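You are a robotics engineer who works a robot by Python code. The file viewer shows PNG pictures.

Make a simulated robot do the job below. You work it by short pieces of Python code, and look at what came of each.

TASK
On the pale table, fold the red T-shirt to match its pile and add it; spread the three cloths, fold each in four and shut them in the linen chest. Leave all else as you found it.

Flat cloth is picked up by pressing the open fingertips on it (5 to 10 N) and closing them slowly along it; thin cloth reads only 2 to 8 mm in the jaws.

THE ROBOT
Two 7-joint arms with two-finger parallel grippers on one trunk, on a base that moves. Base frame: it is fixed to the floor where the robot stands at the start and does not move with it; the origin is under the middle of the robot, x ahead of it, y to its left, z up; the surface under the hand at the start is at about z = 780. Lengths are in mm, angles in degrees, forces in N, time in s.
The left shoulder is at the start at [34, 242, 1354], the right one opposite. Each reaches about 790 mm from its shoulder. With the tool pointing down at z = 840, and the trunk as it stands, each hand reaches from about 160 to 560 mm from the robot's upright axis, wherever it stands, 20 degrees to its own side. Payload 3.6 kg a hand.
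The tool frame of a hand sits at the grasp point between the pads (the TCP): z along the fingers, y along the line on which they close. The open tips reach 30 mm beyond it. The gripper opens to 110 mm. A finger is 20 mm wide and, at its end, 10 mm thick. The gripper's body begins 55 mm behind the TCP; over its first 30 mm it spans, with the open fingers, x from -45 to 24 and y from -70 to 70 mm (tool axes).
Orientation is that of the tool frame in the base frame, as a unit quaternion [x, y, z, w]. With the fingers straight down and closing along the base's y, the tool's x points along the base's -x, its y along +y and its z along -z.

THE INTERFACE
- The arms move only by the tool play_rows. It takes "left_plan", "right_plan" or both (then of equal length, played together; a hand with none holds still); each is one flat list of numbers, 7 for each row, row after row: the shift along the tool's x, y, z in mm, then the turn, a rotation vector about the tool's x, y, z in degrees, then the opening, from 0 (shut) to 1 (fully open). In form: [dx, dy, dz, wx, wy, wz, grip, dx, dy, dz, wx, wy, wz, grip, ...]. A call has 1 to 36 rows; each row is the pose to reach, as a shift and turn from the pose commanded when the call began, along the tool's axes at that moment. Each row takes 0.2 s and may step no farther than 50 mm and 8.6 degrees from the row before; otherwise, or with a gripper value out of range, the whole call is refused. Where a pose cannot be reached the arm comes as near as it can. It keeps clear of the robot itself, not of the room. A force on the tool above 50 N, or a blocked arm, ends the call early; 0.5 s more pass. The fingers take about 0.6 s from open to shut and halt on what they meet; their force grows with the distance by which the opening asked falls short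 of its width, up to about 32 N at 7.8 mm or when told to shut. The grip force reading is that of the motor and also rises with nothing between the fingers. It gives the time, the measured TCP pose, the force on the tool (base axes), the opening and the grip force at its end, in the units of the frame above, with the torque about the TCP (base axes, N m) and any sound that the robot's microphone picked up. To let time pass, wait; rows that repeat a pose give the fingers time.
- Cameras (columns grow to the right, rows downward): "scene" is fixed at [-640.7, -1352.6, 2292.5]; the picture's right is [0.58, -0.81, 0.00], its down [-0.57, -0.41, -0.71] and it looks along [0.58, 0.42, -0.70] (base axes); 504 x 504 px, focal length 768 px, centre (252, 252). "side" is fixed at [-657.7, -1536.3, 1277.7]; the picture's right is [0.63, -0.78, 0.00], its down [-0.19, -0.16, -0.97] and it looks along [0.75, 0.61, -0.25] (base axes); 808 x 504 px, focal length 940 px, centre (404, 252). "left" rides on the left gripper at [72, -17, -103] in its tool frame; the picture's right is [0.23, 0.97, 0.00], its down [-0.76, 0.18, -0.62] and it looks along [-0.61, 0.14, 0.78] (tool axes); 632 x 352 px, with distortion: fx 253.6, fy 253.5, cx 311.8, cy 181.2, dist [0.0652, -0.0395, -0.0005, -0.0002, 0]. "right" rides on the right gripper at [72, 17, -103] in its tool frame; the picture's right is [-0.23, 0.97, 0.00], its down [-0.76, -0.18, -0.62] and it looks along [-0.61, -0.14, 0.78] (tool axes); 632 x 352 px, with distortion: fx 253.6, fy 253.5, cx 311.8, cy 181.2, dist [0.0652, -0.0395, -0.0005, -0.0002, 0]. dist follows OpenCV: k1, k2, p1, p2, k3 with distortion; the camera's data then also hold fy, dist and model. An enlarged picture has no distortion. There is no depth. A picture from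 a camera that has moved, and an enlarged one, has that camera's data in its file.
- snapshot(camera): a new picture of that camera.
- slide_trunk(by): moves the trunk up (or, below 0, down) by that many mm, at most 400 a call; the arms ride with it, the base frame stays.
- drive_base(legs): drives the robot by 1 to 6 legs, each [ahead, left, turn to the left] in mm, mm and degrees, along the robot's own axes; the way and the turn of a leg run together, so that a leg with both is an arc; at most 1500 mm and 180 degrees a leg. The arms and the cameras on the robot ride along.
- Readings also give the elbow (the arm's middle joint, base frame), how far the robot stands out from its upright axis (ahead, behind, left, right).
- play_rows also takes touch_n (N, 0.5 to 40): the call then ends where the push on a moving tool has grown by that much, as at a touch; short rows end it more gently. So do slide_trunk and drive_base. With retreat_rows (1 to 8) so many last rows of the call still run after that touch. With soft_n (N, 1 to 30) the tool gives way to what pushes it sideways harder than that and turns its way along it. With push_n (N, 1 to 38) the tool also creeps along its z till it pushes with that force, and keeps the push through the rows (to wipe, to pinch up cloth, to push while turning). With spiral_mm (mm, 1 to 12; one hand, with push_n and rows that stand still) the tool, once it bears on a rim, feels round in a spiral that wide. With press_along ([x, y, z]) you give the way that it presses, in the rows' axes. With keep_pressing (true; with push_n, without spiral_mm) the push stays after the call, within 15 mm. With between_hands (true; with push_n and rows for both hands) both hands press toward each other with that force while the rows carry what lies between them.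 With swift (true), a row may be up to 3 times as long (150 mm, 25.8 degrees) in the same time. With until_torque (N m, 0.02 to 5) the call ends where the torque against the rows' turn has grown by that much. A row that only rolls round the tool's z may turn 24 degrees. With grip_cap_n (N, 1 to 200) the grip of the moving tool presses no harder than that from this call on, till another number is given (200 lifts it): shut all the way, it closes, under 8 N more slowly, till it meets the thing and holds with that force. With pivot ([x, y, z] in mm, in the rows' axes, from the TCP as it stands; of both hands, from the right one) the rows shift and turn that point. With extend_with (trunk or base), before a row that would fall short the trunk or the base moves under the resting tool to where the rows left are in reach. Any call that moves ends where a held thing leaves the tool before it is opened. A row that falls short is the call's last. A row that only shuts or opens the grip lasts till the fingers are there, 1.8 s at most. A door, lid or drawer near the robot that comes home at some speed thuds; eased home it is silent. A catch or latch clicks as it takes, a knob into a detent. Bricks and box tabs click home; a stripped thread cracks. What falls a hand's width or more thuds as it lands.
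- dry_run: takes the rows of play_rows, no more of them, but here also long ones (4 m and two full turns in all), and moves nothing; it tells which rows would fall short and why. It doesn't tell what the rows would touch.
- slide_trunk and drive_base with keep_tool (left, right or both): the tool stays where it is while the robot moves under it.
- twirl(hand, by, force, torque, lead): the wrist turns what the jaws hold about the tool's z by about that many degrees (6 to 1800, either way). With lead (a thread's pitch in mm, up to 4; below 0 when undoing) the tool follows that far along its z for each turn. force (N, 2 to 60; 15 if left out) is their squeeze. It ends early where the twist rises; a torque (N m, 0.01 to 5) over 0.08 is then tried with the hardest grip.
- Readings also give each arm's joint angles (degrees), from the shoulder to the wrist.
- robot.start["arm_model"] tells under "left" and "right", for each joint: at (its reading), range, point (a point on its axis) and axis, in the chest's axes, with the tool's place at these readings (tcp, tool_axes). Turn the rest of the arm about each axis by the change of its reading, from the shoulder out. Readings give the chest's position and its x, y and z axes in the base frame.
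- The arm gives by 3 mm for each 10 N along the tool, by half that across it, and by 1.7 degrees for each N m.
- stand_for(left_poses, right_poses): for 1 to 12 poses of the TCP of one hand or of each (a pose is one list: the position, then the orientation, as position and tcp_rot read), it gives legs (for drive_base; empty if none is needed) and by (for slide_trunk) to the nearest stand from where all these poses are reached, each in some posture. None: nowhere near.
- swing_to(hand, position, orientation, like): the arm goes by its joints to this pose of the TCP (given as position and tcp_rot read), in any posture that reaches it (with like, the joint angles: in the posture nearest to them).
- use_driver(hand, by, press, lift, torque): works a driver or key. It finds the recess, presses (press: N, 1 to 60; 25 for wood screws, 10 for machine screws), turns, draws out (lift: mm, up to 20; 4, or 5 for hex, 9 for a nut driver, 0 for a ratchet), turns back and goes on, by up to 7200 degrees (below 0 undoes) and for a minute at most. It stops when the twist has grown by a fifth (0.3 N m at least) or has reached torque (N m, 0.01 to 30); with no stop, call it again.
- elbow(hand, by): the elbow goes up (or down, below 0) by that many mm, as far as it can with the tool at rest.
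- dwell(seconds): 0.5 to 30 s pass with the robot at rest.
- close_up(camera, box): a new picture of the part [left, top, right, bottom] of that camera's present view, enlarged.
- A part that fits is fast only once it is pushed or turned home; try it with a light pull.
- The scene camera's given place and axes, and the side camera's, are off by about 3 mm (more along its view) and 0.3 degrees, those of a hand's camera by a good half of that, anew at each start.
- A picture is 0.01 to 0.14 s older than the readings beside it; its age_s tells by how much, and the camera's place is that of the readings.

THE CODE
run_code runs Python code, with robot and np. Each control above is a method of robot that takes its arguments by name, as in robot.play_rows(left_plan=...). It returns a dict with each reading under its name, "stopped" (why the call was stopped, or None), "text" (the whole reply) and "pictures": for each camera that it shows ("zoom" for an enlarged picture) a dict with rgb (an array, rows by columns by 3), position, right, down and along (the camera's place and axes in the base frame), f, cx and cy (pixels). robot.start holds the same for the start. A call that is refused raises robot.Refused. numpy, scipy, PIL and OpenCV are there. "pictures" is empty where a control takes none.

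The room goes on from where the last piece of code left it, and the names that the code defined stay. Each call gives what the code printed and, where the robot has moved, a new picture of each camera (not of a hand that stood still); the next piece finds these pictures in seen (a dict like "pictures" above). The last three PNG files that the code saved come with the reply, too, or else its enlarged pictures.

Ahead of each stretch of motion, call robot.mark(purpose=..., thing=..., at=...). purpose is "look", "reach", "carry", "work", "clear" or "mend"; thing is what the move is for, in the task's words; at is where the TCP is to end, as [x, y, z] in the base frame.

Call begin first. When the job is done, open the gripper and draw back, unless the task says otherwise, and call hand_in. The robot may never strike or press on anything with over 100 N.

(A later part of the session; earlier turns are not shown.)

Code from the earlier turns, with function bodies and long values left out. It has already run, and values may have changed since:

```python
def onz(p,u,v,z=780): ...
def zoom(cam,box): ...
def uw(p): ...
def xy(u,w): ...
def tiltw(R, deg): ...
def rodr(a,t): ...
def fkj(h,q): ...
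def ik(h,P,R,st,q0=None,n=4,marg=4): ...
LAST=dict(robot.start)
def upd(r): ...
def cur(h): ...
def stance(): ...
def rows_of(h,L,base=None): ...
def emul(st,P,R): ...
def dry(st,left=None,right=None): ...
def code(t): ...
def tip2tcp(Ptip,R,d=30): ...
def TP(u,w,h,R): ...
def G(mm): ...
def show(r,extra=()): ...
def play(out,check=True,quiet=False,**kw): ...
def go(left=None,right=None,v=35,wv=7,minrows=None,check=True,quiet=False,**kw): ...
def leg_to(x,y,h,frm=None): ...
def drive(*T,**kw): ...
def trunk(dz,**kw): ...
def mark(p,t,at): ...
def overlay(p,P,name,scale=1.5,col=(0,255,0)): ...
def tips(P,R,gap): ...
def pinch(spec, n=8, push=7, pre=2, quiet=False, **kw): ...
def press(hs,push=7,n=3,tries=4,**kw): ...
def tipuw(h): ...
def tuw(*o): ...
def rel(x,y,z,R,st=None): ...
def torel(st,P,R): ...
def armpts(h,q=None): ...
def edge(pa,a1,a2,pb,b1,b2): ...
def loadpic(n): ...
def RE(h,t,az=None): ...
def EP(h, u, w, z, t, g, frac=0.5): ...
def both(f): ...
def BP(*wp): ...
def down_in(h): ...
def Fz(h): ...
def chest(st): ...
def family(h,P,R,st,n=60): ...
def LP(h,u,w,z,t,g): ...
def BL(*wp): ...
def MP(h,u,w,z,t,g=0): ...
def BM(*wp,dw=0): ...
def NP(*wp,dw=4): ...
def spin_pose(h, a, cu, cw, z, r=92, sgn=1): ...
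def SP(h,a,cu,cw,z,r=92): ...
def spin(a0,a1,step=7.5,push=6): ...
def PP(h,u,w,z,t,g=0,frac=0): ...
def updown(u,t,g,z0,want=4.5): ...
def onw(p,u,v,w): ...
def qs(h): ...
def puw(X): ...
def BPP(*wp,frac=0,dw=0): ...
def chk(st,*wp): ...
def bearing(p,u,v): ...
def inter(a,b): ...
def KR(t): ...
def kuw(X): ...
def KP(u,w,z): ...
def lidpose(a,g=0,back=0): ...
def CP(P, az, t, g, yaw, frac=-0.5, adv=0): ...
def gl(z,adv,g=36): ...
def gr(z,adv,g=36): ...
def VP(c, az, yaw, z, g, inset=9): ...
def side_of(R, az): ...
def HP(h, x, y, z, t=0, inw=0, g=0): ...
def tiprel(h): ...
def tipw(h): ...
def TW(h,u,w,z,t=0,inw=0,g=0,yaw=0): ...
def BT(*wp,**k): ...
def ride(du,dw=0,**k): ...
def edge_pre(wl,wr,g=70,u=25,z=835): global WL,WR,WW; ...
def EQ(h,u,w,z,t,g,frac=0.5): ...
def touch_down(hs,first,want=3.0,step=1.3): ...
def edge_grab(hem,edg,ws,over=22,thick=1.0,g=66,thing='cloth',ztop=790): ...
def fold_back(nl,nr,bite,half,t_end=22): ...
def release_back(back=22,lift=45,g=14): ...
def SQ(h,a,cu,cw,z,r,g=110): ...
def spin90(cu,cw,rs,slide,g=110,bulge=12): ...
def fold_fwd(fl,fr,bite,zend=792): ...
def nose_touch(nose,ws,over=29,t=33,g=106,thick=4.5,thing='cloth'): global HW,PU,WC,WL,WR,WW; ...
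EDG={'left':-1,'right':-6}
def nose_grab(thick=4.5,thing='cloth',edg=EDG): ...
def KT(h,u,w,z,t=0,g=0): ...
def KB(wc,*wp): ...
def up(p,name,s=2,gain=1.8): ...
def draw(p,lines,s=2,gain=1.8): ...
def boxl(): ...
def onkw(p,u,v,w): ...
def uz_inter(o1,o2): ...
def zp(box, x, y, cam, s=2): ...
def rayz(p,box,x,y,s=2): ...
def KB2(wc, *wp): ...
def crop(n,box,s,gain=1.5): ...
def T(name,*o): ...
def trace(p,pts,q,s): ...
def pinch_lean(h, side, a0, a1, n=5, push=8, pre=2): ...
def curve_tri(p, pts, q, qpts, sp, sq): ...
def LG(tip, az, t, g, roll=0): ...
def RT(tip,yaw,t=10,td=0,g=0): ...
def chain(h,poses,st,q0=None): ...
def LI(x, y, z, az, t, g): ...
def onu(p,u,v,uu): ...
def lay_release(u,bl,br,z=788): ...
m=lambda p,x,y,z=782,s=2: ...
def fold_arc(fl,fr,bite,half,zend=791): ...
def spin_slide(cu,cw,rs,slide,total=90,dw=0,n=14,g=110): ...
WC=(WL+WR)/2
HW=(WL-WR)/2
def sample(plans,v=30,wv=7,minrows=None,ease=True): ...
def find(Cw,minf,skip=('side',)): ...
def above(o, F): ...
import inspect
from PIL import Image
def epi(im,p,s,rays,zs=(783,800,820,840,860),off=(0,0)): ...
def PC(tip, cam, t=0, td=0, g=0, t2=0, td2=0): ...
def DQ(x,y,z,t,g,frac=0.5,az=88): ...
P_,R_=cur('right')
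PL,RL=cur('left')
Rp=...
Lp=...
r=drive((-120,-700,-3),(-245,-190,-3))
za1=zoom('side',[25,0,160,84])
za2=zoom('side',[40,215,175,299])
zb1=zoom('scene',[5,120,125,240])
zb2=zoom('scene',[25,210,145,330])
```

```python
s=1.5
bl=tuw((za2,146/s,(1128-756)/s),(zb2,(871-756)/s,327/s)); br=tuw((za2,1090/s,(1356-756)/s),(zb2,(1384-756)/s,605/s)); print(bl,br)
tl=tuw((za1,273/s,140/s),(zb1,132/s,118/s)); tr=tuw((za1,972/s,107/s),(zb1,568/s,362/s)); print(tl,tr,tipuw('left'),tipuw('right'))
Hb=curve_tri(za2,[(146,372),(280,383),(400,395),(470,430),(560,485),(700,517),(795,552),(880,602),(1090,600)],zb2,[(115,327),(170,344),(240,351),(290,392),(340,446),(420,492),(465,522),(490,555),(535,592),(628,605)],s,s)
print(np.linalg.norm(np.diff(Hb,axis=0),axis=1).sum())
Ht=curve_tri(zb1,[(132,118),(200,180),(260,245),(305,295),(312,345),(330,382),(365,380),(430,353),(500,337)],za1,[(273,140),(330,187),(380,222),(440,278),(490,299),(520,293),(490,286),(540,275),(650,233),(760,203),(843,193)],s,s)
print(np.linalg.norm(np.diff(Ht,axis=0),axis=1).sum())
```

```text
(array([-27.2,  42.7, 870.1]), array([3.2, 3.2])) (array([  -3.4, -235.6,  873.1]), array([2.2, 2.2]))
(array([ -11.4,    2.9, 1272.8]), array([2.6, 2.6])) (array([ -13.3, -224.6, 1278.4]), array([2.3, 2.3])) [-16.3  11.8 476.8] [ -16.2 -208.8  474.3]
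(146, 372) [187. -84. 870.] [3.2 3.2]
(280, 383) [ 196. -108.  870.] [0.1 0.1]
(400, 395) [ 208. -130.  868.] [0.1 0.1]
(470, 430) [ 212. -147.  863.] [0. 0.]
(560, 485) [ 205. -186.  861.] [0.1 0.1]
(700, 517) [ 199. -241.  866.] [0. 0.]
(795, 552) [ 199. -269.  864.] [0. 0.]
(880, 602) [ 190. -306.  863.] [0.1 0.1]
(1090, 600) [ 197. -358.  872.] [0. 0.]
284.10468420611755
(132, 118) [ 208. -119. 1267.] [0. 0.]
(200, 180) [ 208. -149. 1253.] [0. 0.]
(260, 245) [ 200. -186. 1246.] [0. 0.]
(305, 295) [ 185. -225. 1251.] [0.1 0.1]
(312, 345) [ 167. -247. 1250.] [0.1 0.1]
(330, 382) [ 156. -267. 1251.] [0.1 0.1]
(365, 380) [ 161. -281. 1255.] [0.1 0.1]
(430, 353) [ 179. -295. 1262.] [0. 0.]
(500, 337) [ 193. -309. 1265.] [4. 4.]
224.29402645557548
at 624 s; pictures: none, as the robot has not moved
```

```python
import linecache
ks=sorted([k for k in linecache.cache if k.startswith('code')],key=lambda k:int(k[4:]))
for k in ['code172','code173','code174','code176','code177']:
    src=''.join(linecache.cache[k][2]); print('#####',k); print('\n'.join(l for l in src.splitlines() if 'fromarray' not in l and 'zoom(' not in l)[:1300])
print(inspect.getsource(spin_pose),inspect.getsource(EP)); print(LAST['left_elbow'],LAST['left_joint angles'],LAST['right_joint angles'],stance())
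```

```text
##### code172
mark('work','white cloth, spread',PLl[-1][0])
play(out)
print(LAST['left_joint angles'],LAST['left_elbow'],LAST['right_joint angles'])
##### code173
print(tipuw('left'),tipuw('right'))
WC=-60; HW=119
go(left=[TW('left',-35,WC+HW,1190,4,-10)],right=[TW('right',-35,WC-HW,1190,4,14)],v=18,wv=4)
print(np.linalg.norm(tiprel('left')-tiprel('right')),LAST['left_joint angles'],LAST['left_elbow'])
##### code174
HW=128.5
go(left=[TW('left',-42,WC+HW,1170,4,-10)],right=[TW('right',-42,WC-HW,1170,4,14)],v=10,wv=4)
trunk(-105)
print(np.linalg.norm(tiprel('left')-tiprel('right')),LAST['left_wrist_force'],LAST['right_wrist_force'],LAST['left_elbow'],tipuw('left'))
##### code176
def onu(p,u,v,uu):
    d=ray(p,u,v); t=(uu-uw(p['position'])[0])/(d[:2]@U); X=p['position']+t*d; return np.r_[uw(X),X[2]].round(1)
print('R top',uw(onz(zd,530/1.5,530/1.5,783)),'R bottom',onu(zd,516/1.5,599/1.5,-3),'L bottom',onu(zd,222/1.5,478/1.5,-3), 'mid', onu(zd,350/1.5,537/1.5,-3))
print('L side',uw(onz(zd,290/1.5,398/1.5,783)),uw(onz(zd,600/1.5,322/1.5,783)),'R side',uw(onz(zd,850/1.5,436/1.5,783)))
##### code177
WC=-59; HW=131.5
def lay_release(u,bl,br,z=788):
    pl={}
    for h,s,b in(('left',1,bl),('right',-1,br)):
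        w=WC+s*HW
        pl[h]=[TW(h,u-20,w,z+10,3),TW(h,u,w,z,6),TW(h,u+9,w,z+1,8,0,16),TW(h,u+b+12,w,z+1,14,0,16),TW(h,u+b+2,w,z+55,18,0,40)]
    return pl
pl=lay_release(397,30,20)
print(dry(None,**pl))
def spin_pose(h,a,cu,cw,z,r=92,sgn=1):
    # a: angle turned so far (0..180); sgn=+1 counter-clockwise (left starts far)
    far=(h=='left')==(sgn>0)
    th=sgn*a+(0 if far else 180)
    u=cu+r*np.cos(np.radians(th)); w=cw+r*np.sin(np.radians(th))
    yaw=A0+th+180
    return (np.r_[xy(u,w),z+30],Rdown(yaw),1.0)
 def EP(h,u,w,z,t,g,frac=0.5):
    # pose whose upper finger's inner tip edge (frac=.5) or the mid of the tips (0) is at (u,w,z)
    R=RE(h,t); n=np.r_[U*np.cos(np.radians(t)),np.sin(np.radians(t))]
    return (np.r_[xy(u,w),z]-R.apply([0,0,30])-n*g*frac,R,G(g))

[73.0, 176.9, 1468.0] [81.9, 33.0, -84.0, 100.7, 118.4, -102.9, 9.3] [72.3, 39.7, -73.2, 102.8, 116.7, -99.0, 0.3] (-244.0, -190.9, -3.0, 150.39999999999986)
at 624 s; pictures: none, as the robot has not moved
```

```python
WC=-62; HW=129
mark('work','orange cloth, spread',np.r_[xy(-42,WC-HW),945])
r=go(left=[TW('left',-40,WC+HW-8,1235,3,6),TW('left',-42,WC+HW,1172,4,5)],right=[TW('right',-40,WC-HW+4,1235,3,16),TW('right',-42,WC-HW,1172,4,14)],v=24,wv=4)
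print(LAST['left_elbow'])
if not r['stopped']: trunk(-105)
print(tipuw('left'),tipuw('right'),LAST['left_wrist_force'],LAST['right_wrist_force'],LAST['left_elbow'])
zd=zoom('side',[20,170,290,338]); Image.fromarray(up(zd,'',1.5,1.6)).save('a.png')
```

```text
t=626.2 stopped=None
  left p=[171.4, -57.5, 1201.9] F=[-0.3, -4.7, 0.0] gap=2.2 gf=31.7
  right p=[157.3, -321.8, 1200.9] F=[0.1, 4.3, 0.1] gap=1.9 gf=12.9
  left joints allow a turn about the tool's z of: [180.0, -170.0] | right joints allow a turn about the tool's z of: [170.0, -180.0]
[37.1, 221.2, 1422.1]
trunk (-244.0, -191.1, -3.0, -104.80000000000018) None
[-42.   65.1 133.6] [ -42.2 -189.4  133.5] [-0.5, -5.2, -0.1] [0.2, 4.9, 0.2] [61.0, 231.0, 1165.0]
at 630 s; pictures: scene, right, left, side, a.png
```

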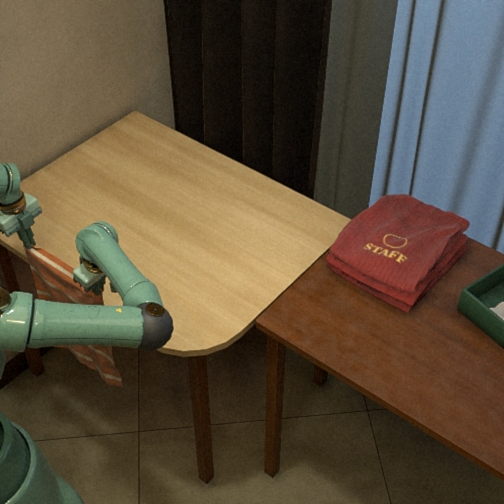

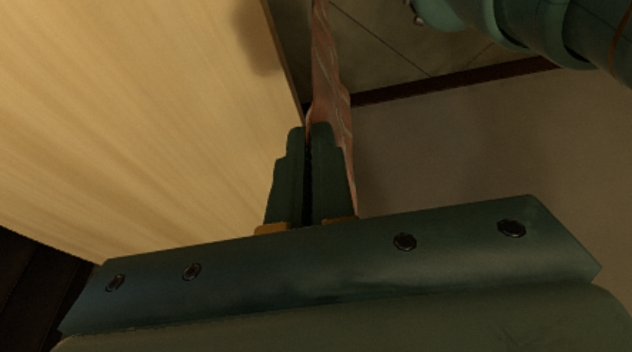

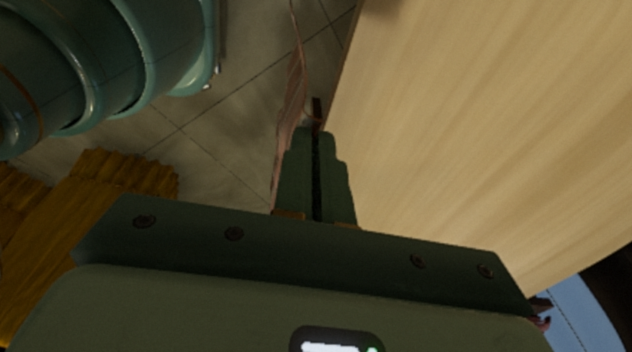

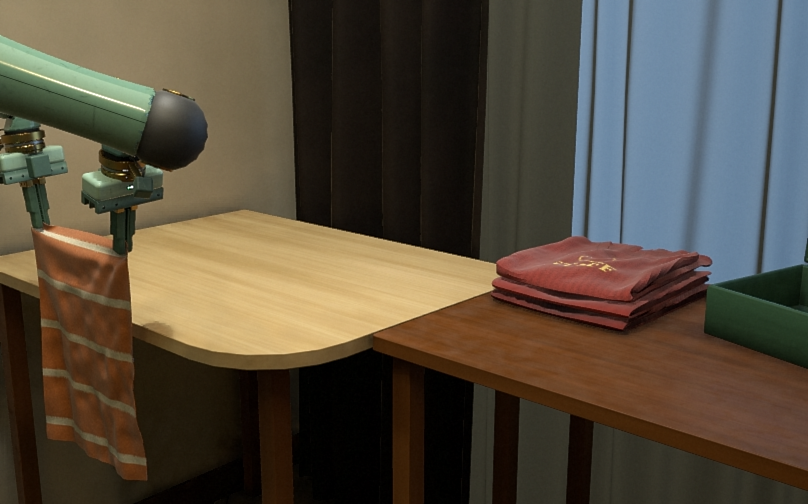

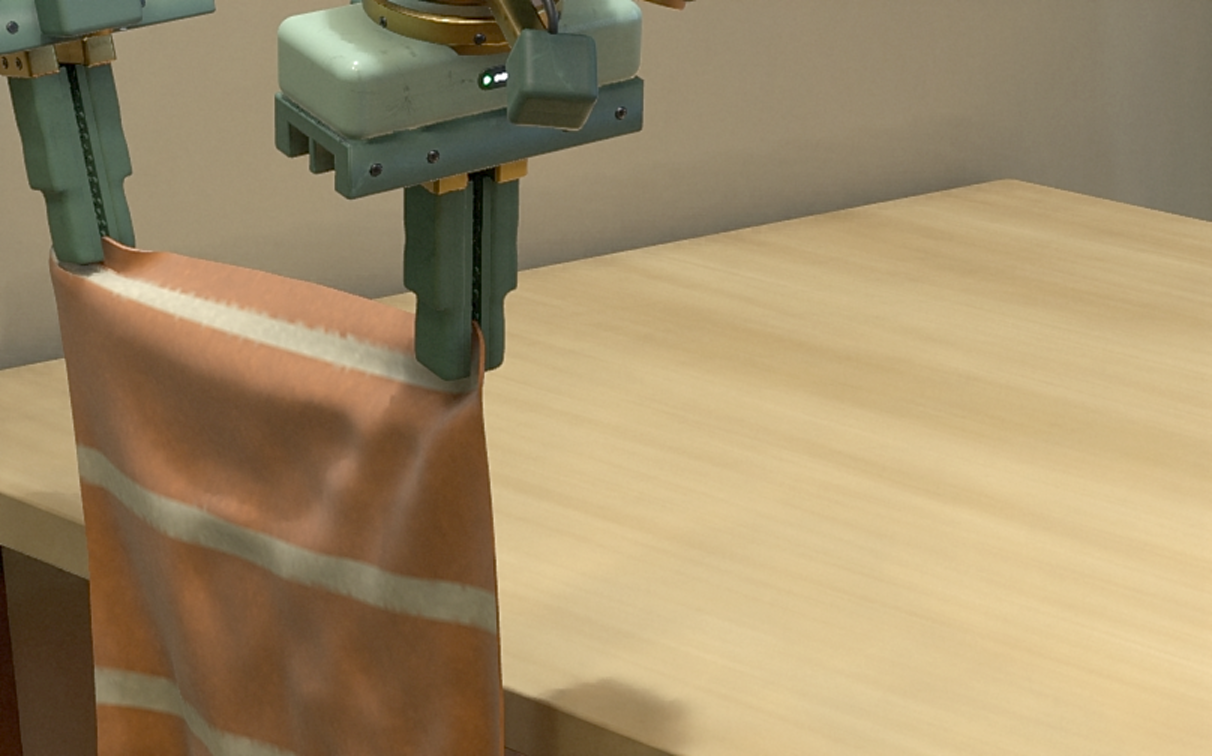

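```python
HW=125.3
mark('work','orange cloth, spread',np.r_[xy(75,WC-HW),842])
r=go(left=[TW('left',-36,WC+HW,900,3,4),TW('left',10,WC+HW,830,0,3),TW('left',75,WC+HW,812,0,2)],right=[TW('right',-36,WC-HW,900,3,12),TW('right',10,WC-HW,830,0,8),TW('right',75,WC-HW,812,0,5)],v=[32,26,24])
if not r['stopped']:
    mark('work','orange cloth, spread',np.r_[xy(343,WC-HW),842]); ride(268)
print(tipuw('left'),tipuw('right'),LAST['left_wrist_force'],LAST['right_wrist_force'],LAST['left_elbow'])
zd=zoom('side',[50,215,320,383]); Image.fromarray(up(zd,'',1.5,1.6)).save('a.png')
```

```text
t=632.1 stopped=None
  left p=[289.8, -66.6, 841.8] F=[-0.5, -3.3, -0.5] gap=2.2 gf=32.0
  right p=[276.8, -322.1, 842.0] F=[-0.1, 3.0, -0.1] gap=1.9 gf=13.0
  left joints allow a turn about the tool's z of: [150.0, -190.0] | right joints allow a turn about the tool's z of: [190.0, -150.0]
base [19.6, -208.8, -2.9] stopped None [580.0, 330.0, 420.0, 380.0]
[340.1  65.2  28.4] [ 340.6 -188.3   28.6] [-0.2, -3.2, -0.7] [0.1, 2.3, -0.3] [356.0, 121.1, 1115.0]
at 636 s; pictures: scene, right, left, side, a.png
```

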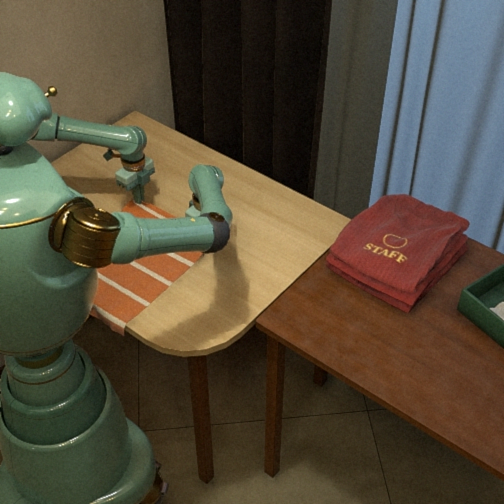

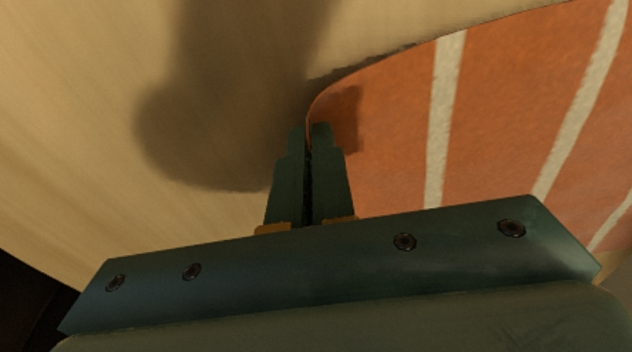

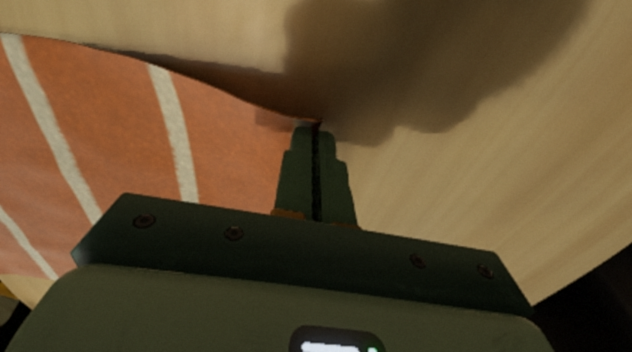

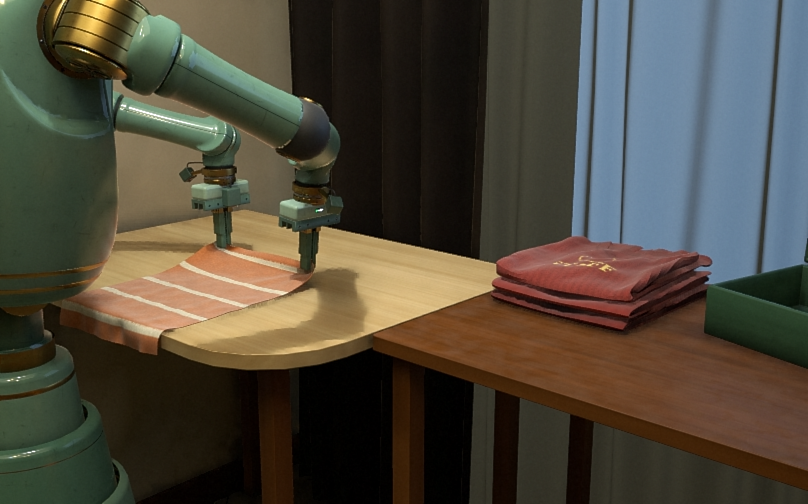

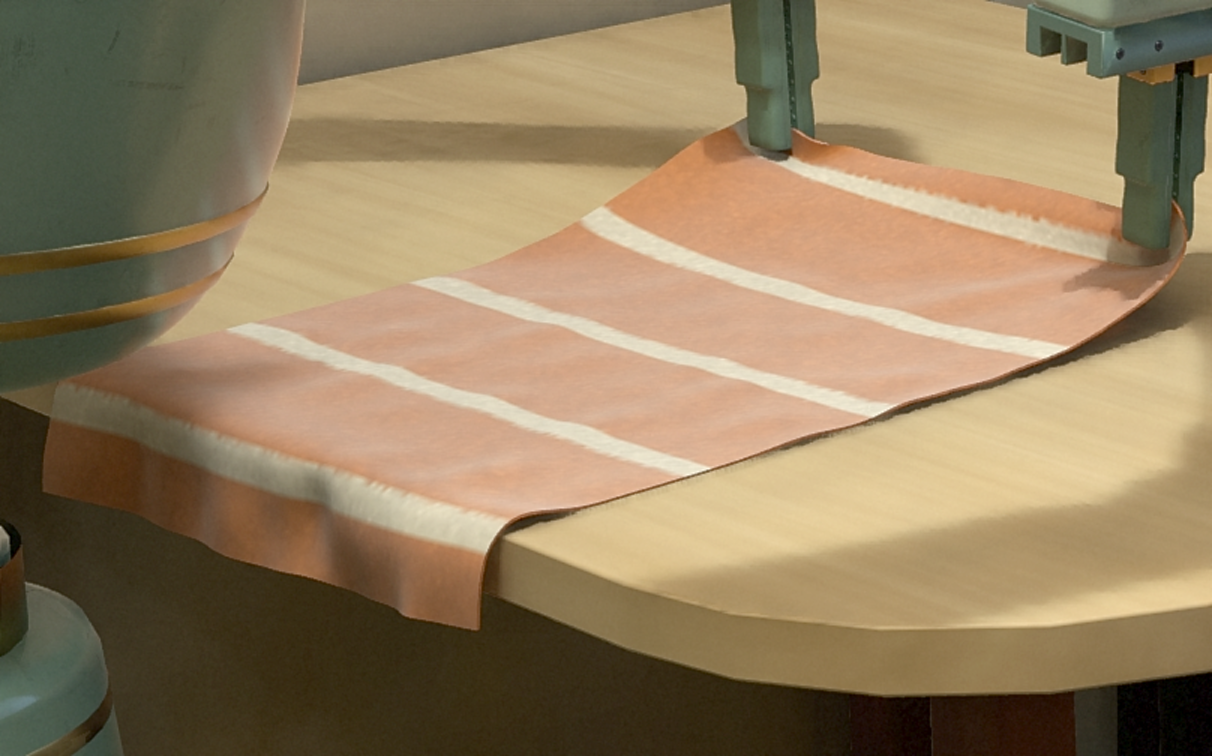

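```python
HW=124.8
pl=lay_release(399,15,17)
print(dry(None,**pl))
mark('work','orange cloth, spread',pl['right'][1][0])
r=go(**{h:L[:2] for h,L in pl.items()},v=[18,12],quiet=True)
mark('clear','orange cloth',pl['right'][-1][0])
r=go(**{h:L[2:] for h,L in pl.items()},v=[8,16,26],minrows=[2,1.5,1])
zd=zoom('side',[50,215,350,402]); Image.fromarray(up(zd,'',1.5,1.6)).save('a.png')
```

```text
every row is in reach
t=640.5 stopped=None
  left p=[621.4, -85.4, 870.8] F=[0.2, -0.9, 0.2] gap=40.0 gf=0.1
  right p=[609.8, -337.0, 869.5] F=[0.0, -1.2, -0.6] gap=40.3 gf=0.0
  left joints allow a turn about the tool's z of: [150.0, -190.0] | right joints allow a turn about the tool's z of: [190.0, -160.0]
at 640 s; pictures: scene, right, left, side, a.png
```

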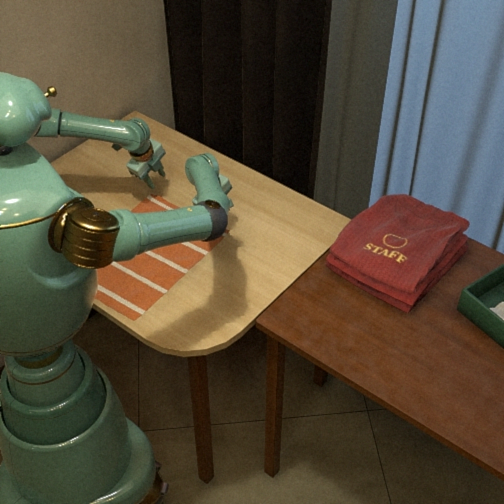

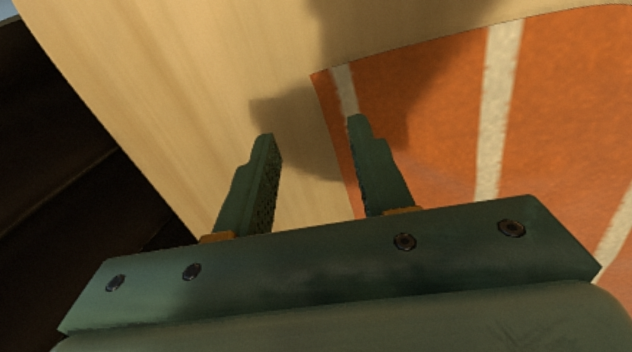

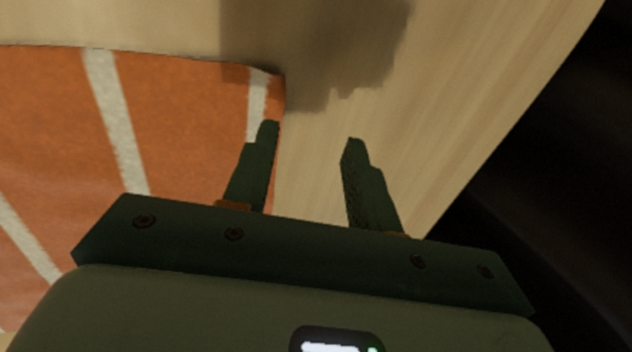

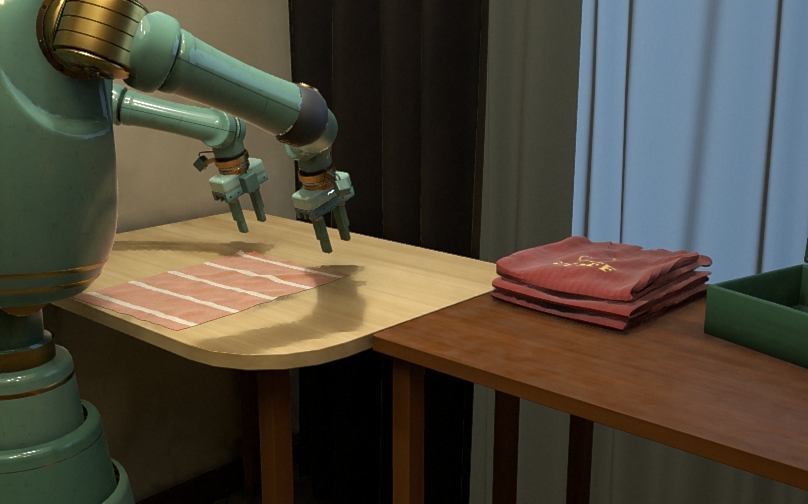

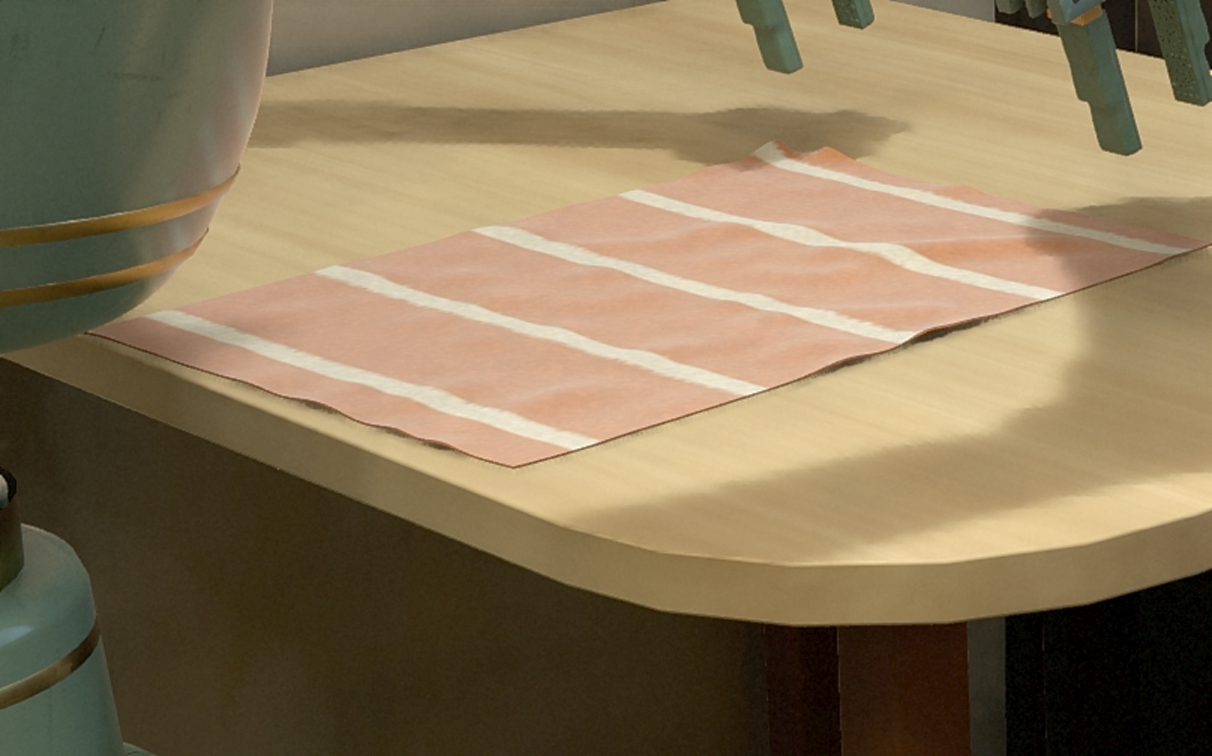

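```python
zl=zoom('left',[190,35,350,124]); ze=zoom('side',[195,235,275,285])
Image.fromarray(up(zl,'',2,1.8)).save('a.png'); Image.fromarray(up(ze,'',1.5,1.6)).save('b.png')
L_,R_=seen['left'],seen['right']
print('far L',uw(onz(L_,284,76,783)).round(1),'far R',uw(onz(R_,310,75,782)).round(1),'L side',uw(onz(L_,20,45,782)).round(1),uw(onz(L_,200,60,782)).round(1))
print('side cam: near L',m(zd,85,334,782,1.5),'near R',m(zd,513,466,782,1.5),'far R',m(zd,1212,243,782,1.5))
```

```text
far L [411.4  78.2] far R [ 433.4 -206.9] L side [271.8  75. ] [357.5  79.8]
side cam: near L [ 4.3 71.4] near R [  26.7 -220.4] far R [ 444.3 -194.2]
at 640 s; pictures: a.png, b.png
```

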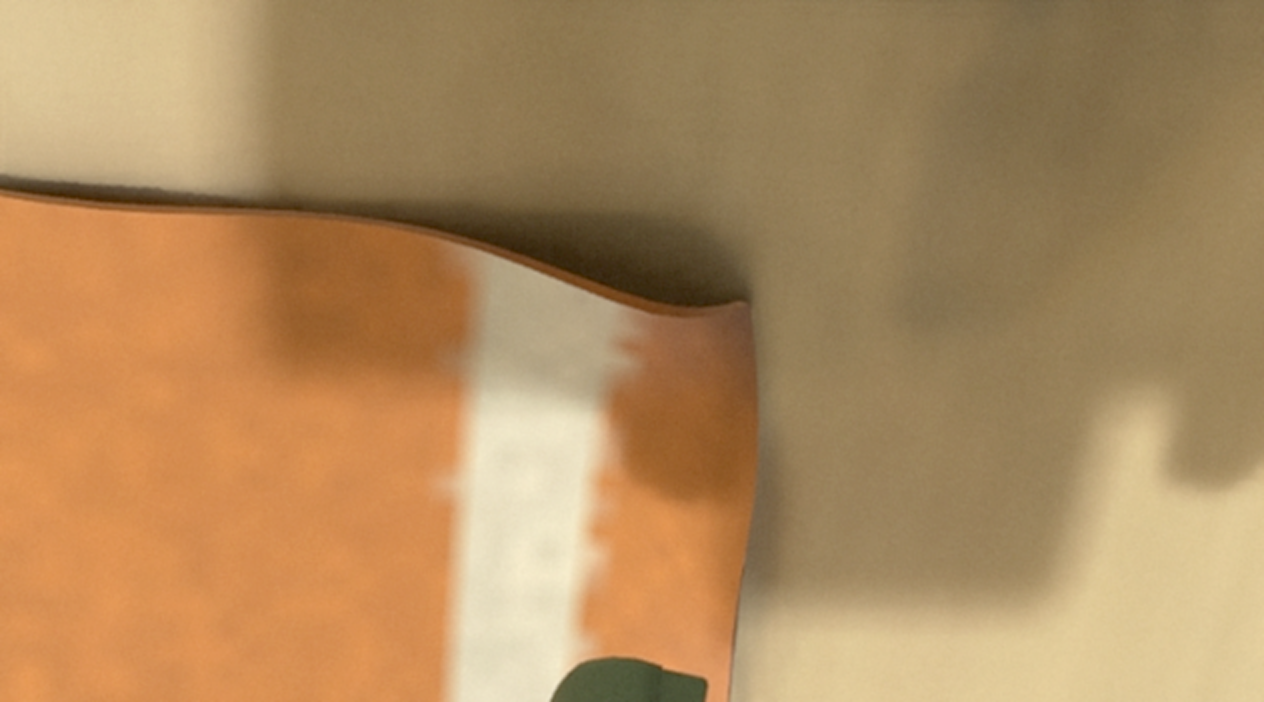

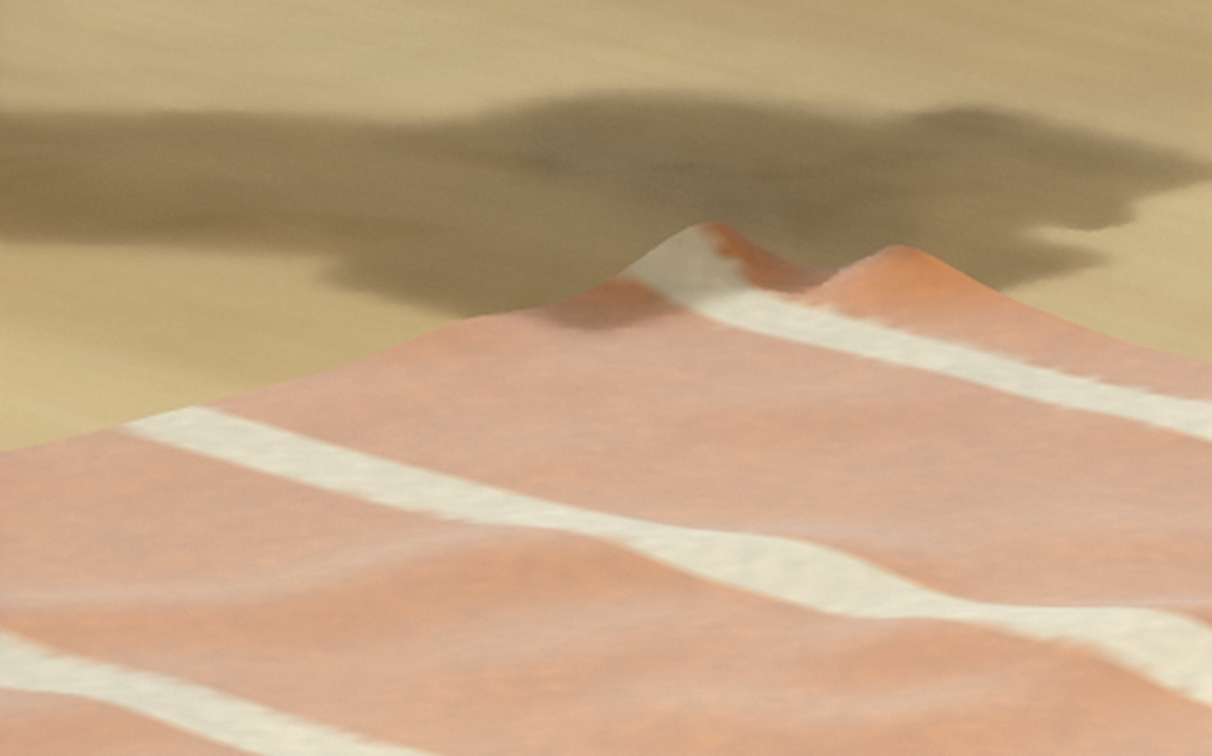

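```python
mark('reach','orange cloth, near corners',EQ('right',25,-203,790,50,66)[0])
trunk(-55)
b=xy(*(uw(np.array([-205,-190.]))*[1,0]+[0,-68])); print(b)
drive((b[0],b[1],-3))
edge_pre(56,-202,g=70,u=22,z=830)
print(LAST['left_elbow'],LAST['left_joint angles'])
zl=zoom('left',[170,40,470,207]); zr=zoom('right',[170,40,470,207])
Image.fromarray(up(zl,'',2,1.6)).save('a.png'); Image.fromarray(up(zr,'',2,1.6)).save('b.png')
```

```text
trunk (19.5, -208.8, -2.9, -54.90000000000009) None
[-204.2 -174. ]
base [-205.0, -174.4, -3.0] stopped None [630.0, 310.0, 400.0, 350.0]
[-16.1, 200.1, 1049.0] [29.7, 32.0, -85.3, 101.9, 0.9, -83.1, 28.0]
at 646 s; pictures: scene, right, left, side, a.png, b.png
```

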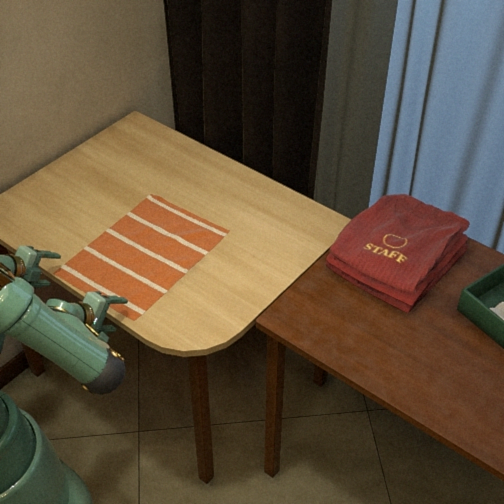

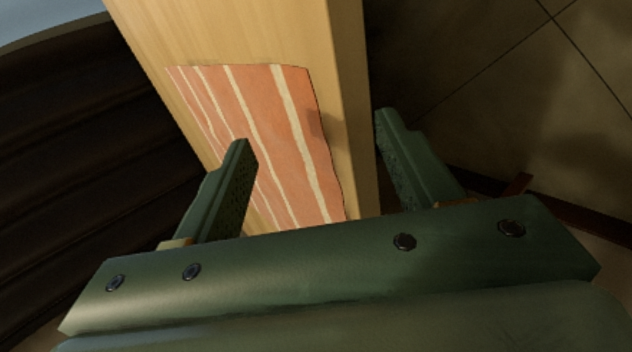

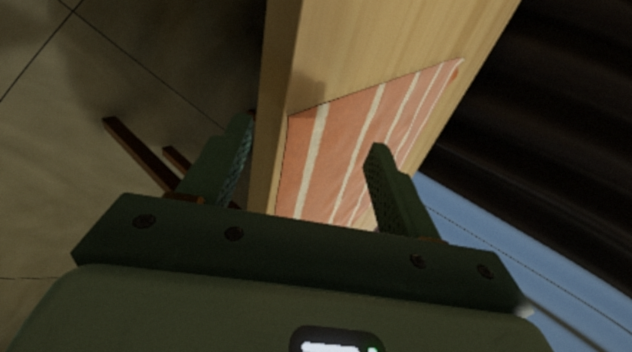

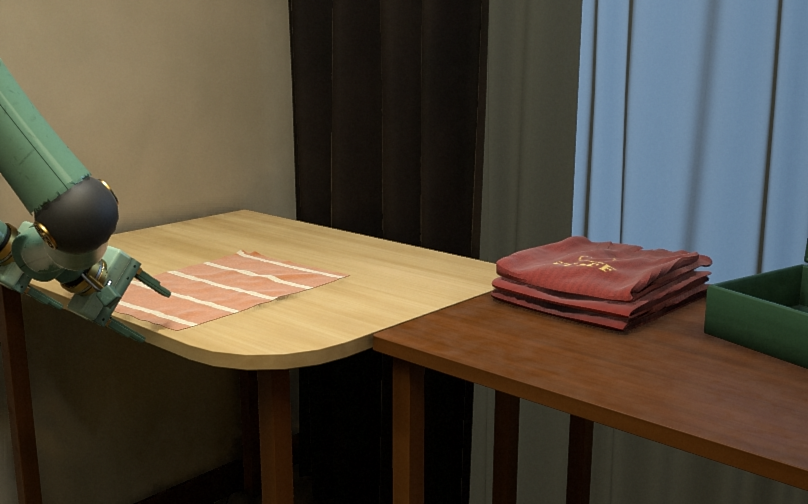

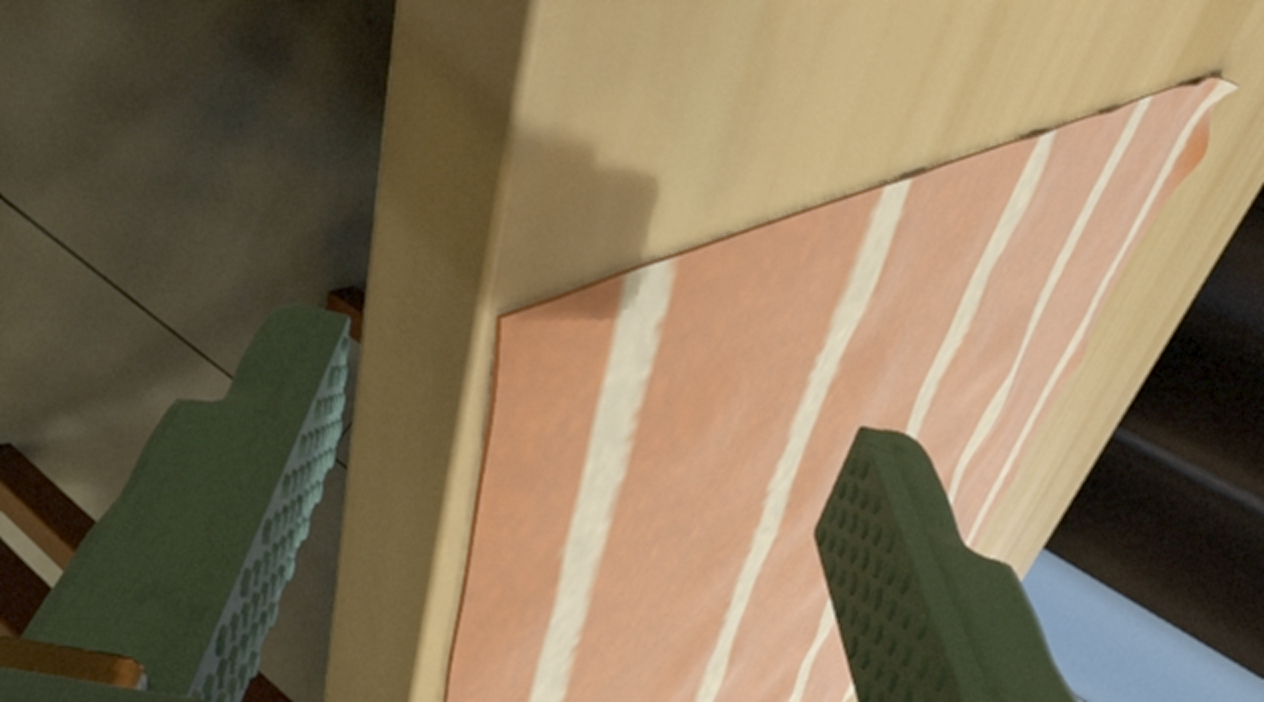

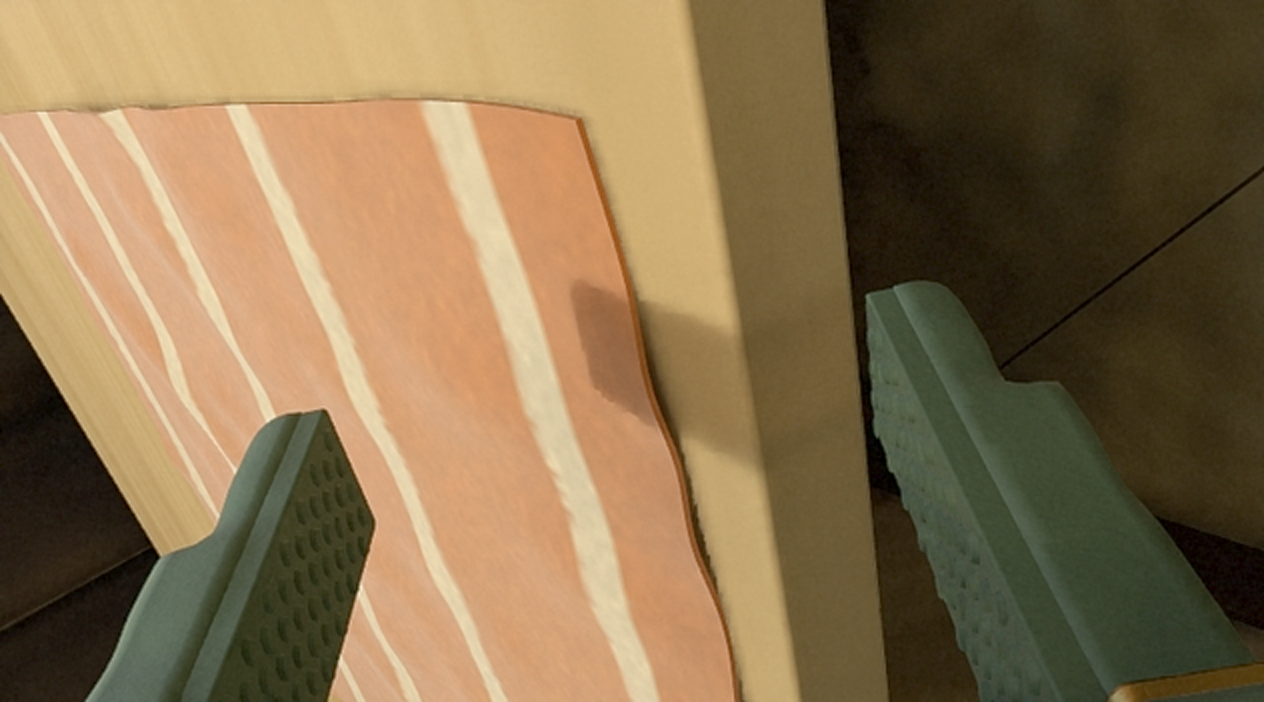

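```python
print('L corner',m(zl,501,317,782),'hem',m(zl,485,450,782),m(zl,449,690,782),'edge',m(zl,490,260,780),m(zl,450,450,780),m(zl,415,690,780),'side',m(zl,890,185,782),'far',m(zl,1215,76,782))
print('R corner',m(zr,579,120,782),'hem',m(zr,625,280,782),m(zr,735,690,783),'edge',m(zr,703,120,780),m(zr,735,310,780),m(zr,800,690,780),'side',m(zr,240,104,782),m(zr,45,111,782))
```

```text
L corner [ 2.2 59.8] hem [ 4.4 35.9] [  7.7 -20.8] edge [-0.1 68.1] [-1.7 36.7] [  0.1 -17.9] side [126.   66.8] far [400.5  81.7]
R corner [  17.7 -232.9] hem [  15.3 -209.1] [   8.2 -125.5] edge [  -5.8 -233.5] [  -6.1 -207.4] [  -7.  -132.1] side [ 142.9 -229.1] [ 325.2 -218. ]
at 646 s; pictures: none, as the robot has not moved
```

```python
WW={'left':43,'right':-216}; WL,WR=43,-216; WC=(WL+WR)/2; HW=(WL-WR)/2
mark('reach','orange cloth, near corners',EQ('right',45,WR,782,50,72)[0])
r=edge_grab({'left':3.8,'right':16},{'left':-1,'right':-6.3},WW,over=22,thick=1.0,g=72,thing='orange cloth')
zl=zoom('left',[170,40,470,207]); zr=zoom('right',[170,40,470,207])
Image.fromarray(np.vstack([up(zl,'',2,1.6),up(zr,'',2,1.6)])).save('a.png')
```

```text
touch 0 {'left': 3.0, 'right': 3.7} [774.4, 774.5]
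t=652.2 stopped=None
  left p=[183.4, -83.3, 801.3] F=[1.5, -1.8, 4.0] gap=2.2 gf=31.4
  right p=[165.7, -341.7, 800.5] F=[-0.2, -2.1, -0.7] gap=1.9 gf=32.3
  left joints allow a turn about the tool's z of: [260.0, -200.0] | right joints allow a turn about the tool's z of: [220.0, -250.0]
at 652 s; pictures: scene, right, left, side, a.png
```

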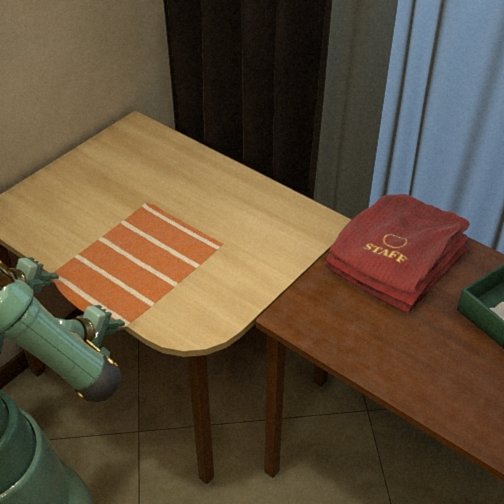

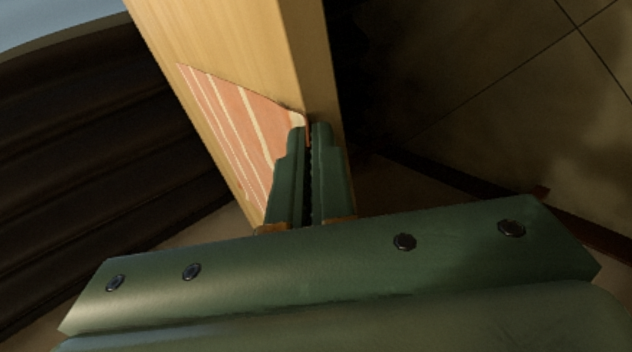

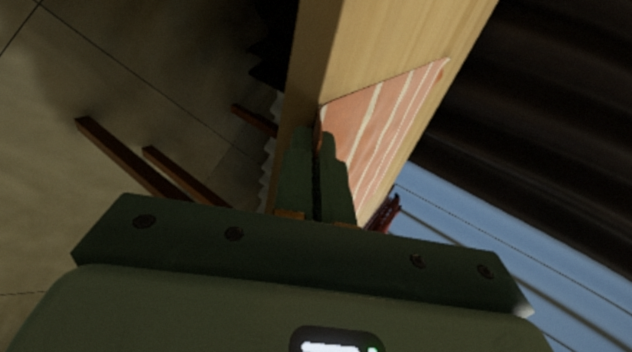

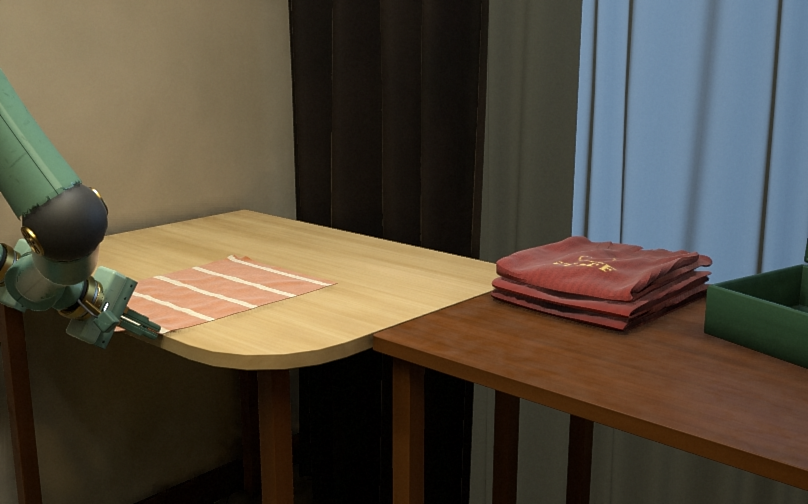

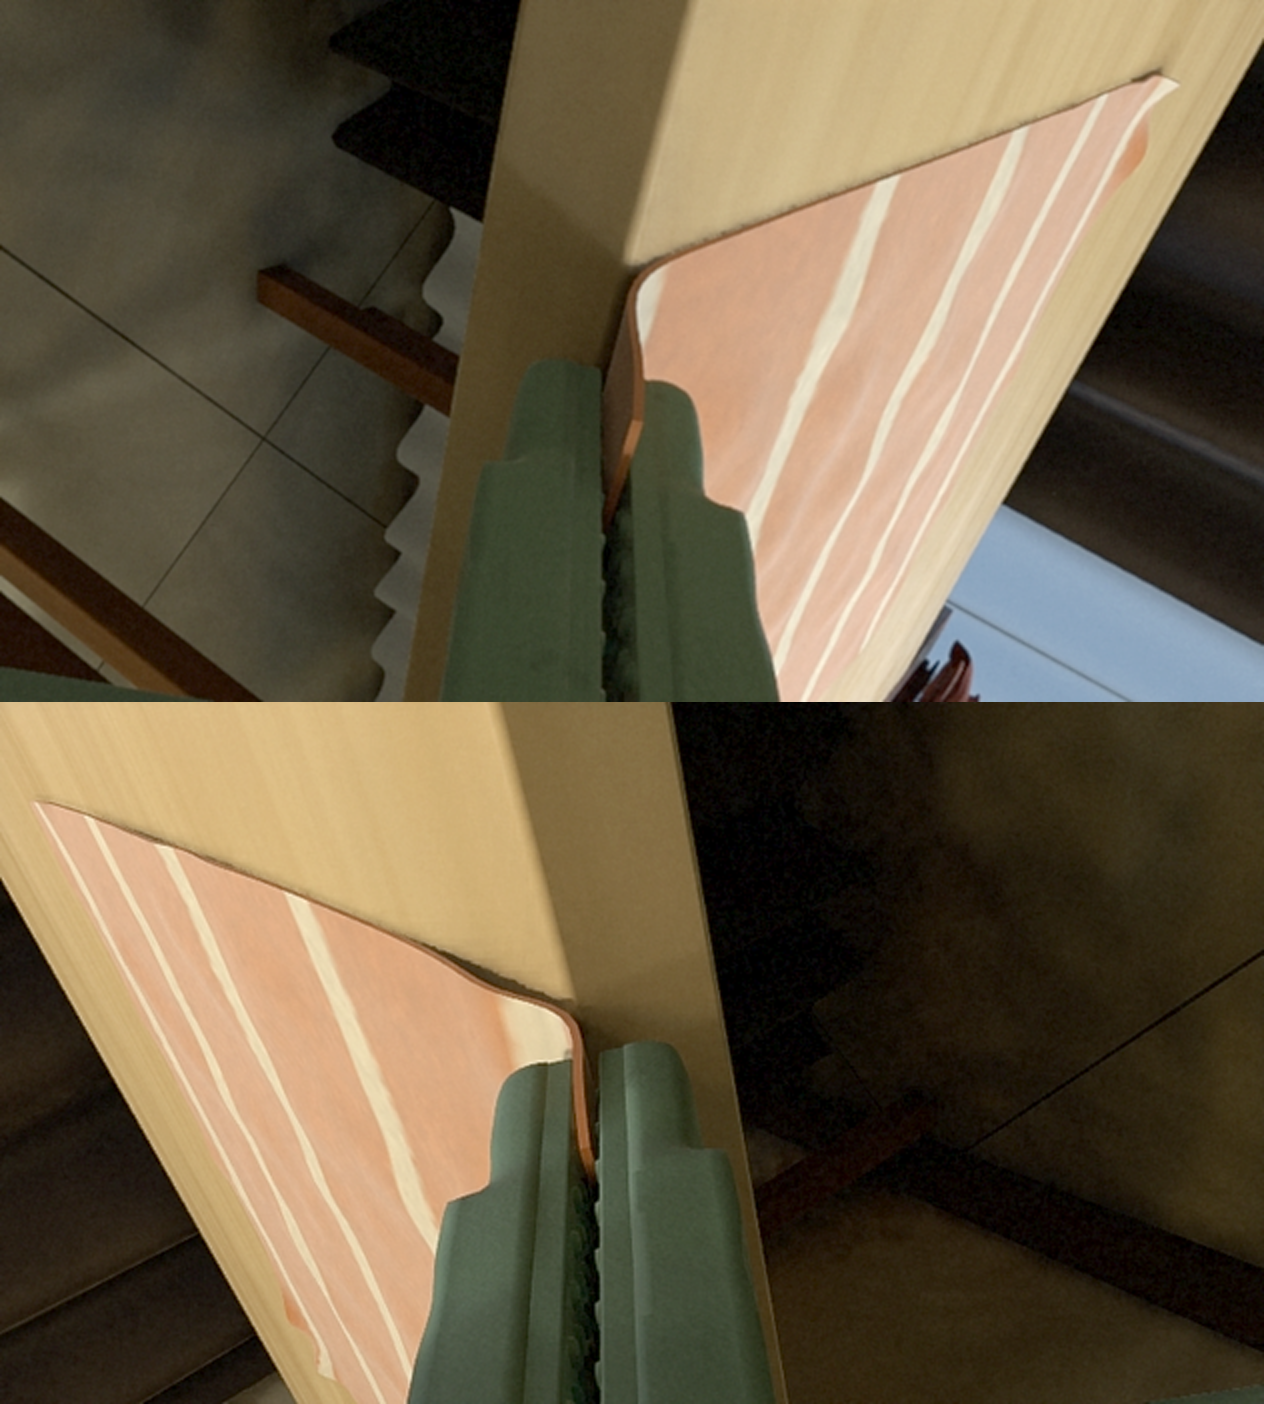

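```python
print('far L',m(zl,1160,73,782),'far R',m(zr,35,801-702,782),'mid L',m(zl,1020,128,782),'mid R',m(zr,170,846-702,782))
WC=-80; HW=129
mark('work','orange cloth, fold in half',np.r_[xy(290,WC-HW),822])
r=go(**BT((-6,830,42),(14,905,18),(34,962,4)),v=[20,28,28])
b=xy(uw(np.array([-25,-170.]))[0],-72); drive((b[0],b[1],-3),keep_tool='both')
print(tipuw('left'),tipuw('right'),LAST['left_elbow'],LAST['left_joint angles'],LAST['left_wrist_force'],LAST['right_wrist_force'])
zd=zoom('side',[80,180,350,348]); Image.fromarray(up(zd,'',1.5,1.6)).save('a.png')
```

```text
far L [372.4  64.8] far R [ 379.  -228.6] mid L [183.   62.6] mid R [ 181.2 -232.4]
t=654.7 stopped=None
  left p=[247.0, -80.1, 990.2] F=[-0.4, 0.0, -0.4] gap=1.9 gf=32.1
  right p=[232.2, -339.3, 992.1] F=[0.1, -0.2, -0.2] gap=1.9 gf=32.1
  left joints allow a turn about the tool's z of: [190.0, -160.0] | right joints allow a turn about the tool's z of: [160.0, -190.0]
base [-25.8, -184.7, -3.3] stopped None [330.0, 300.0, 470.0, 490.0]
[ 32.7  47.9 177.7] [  30.3 -211.3  179. ] [248.0, 205.1, 1136.0] [54.8, 37.1, -80.4, 137.9, 100.0, -127.9, 49.5] [-0.2, -0.1, -0.6] [0.4, 0.0, -0.4]
at 659 s; pictures: scene, right, left, side, a.png
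```

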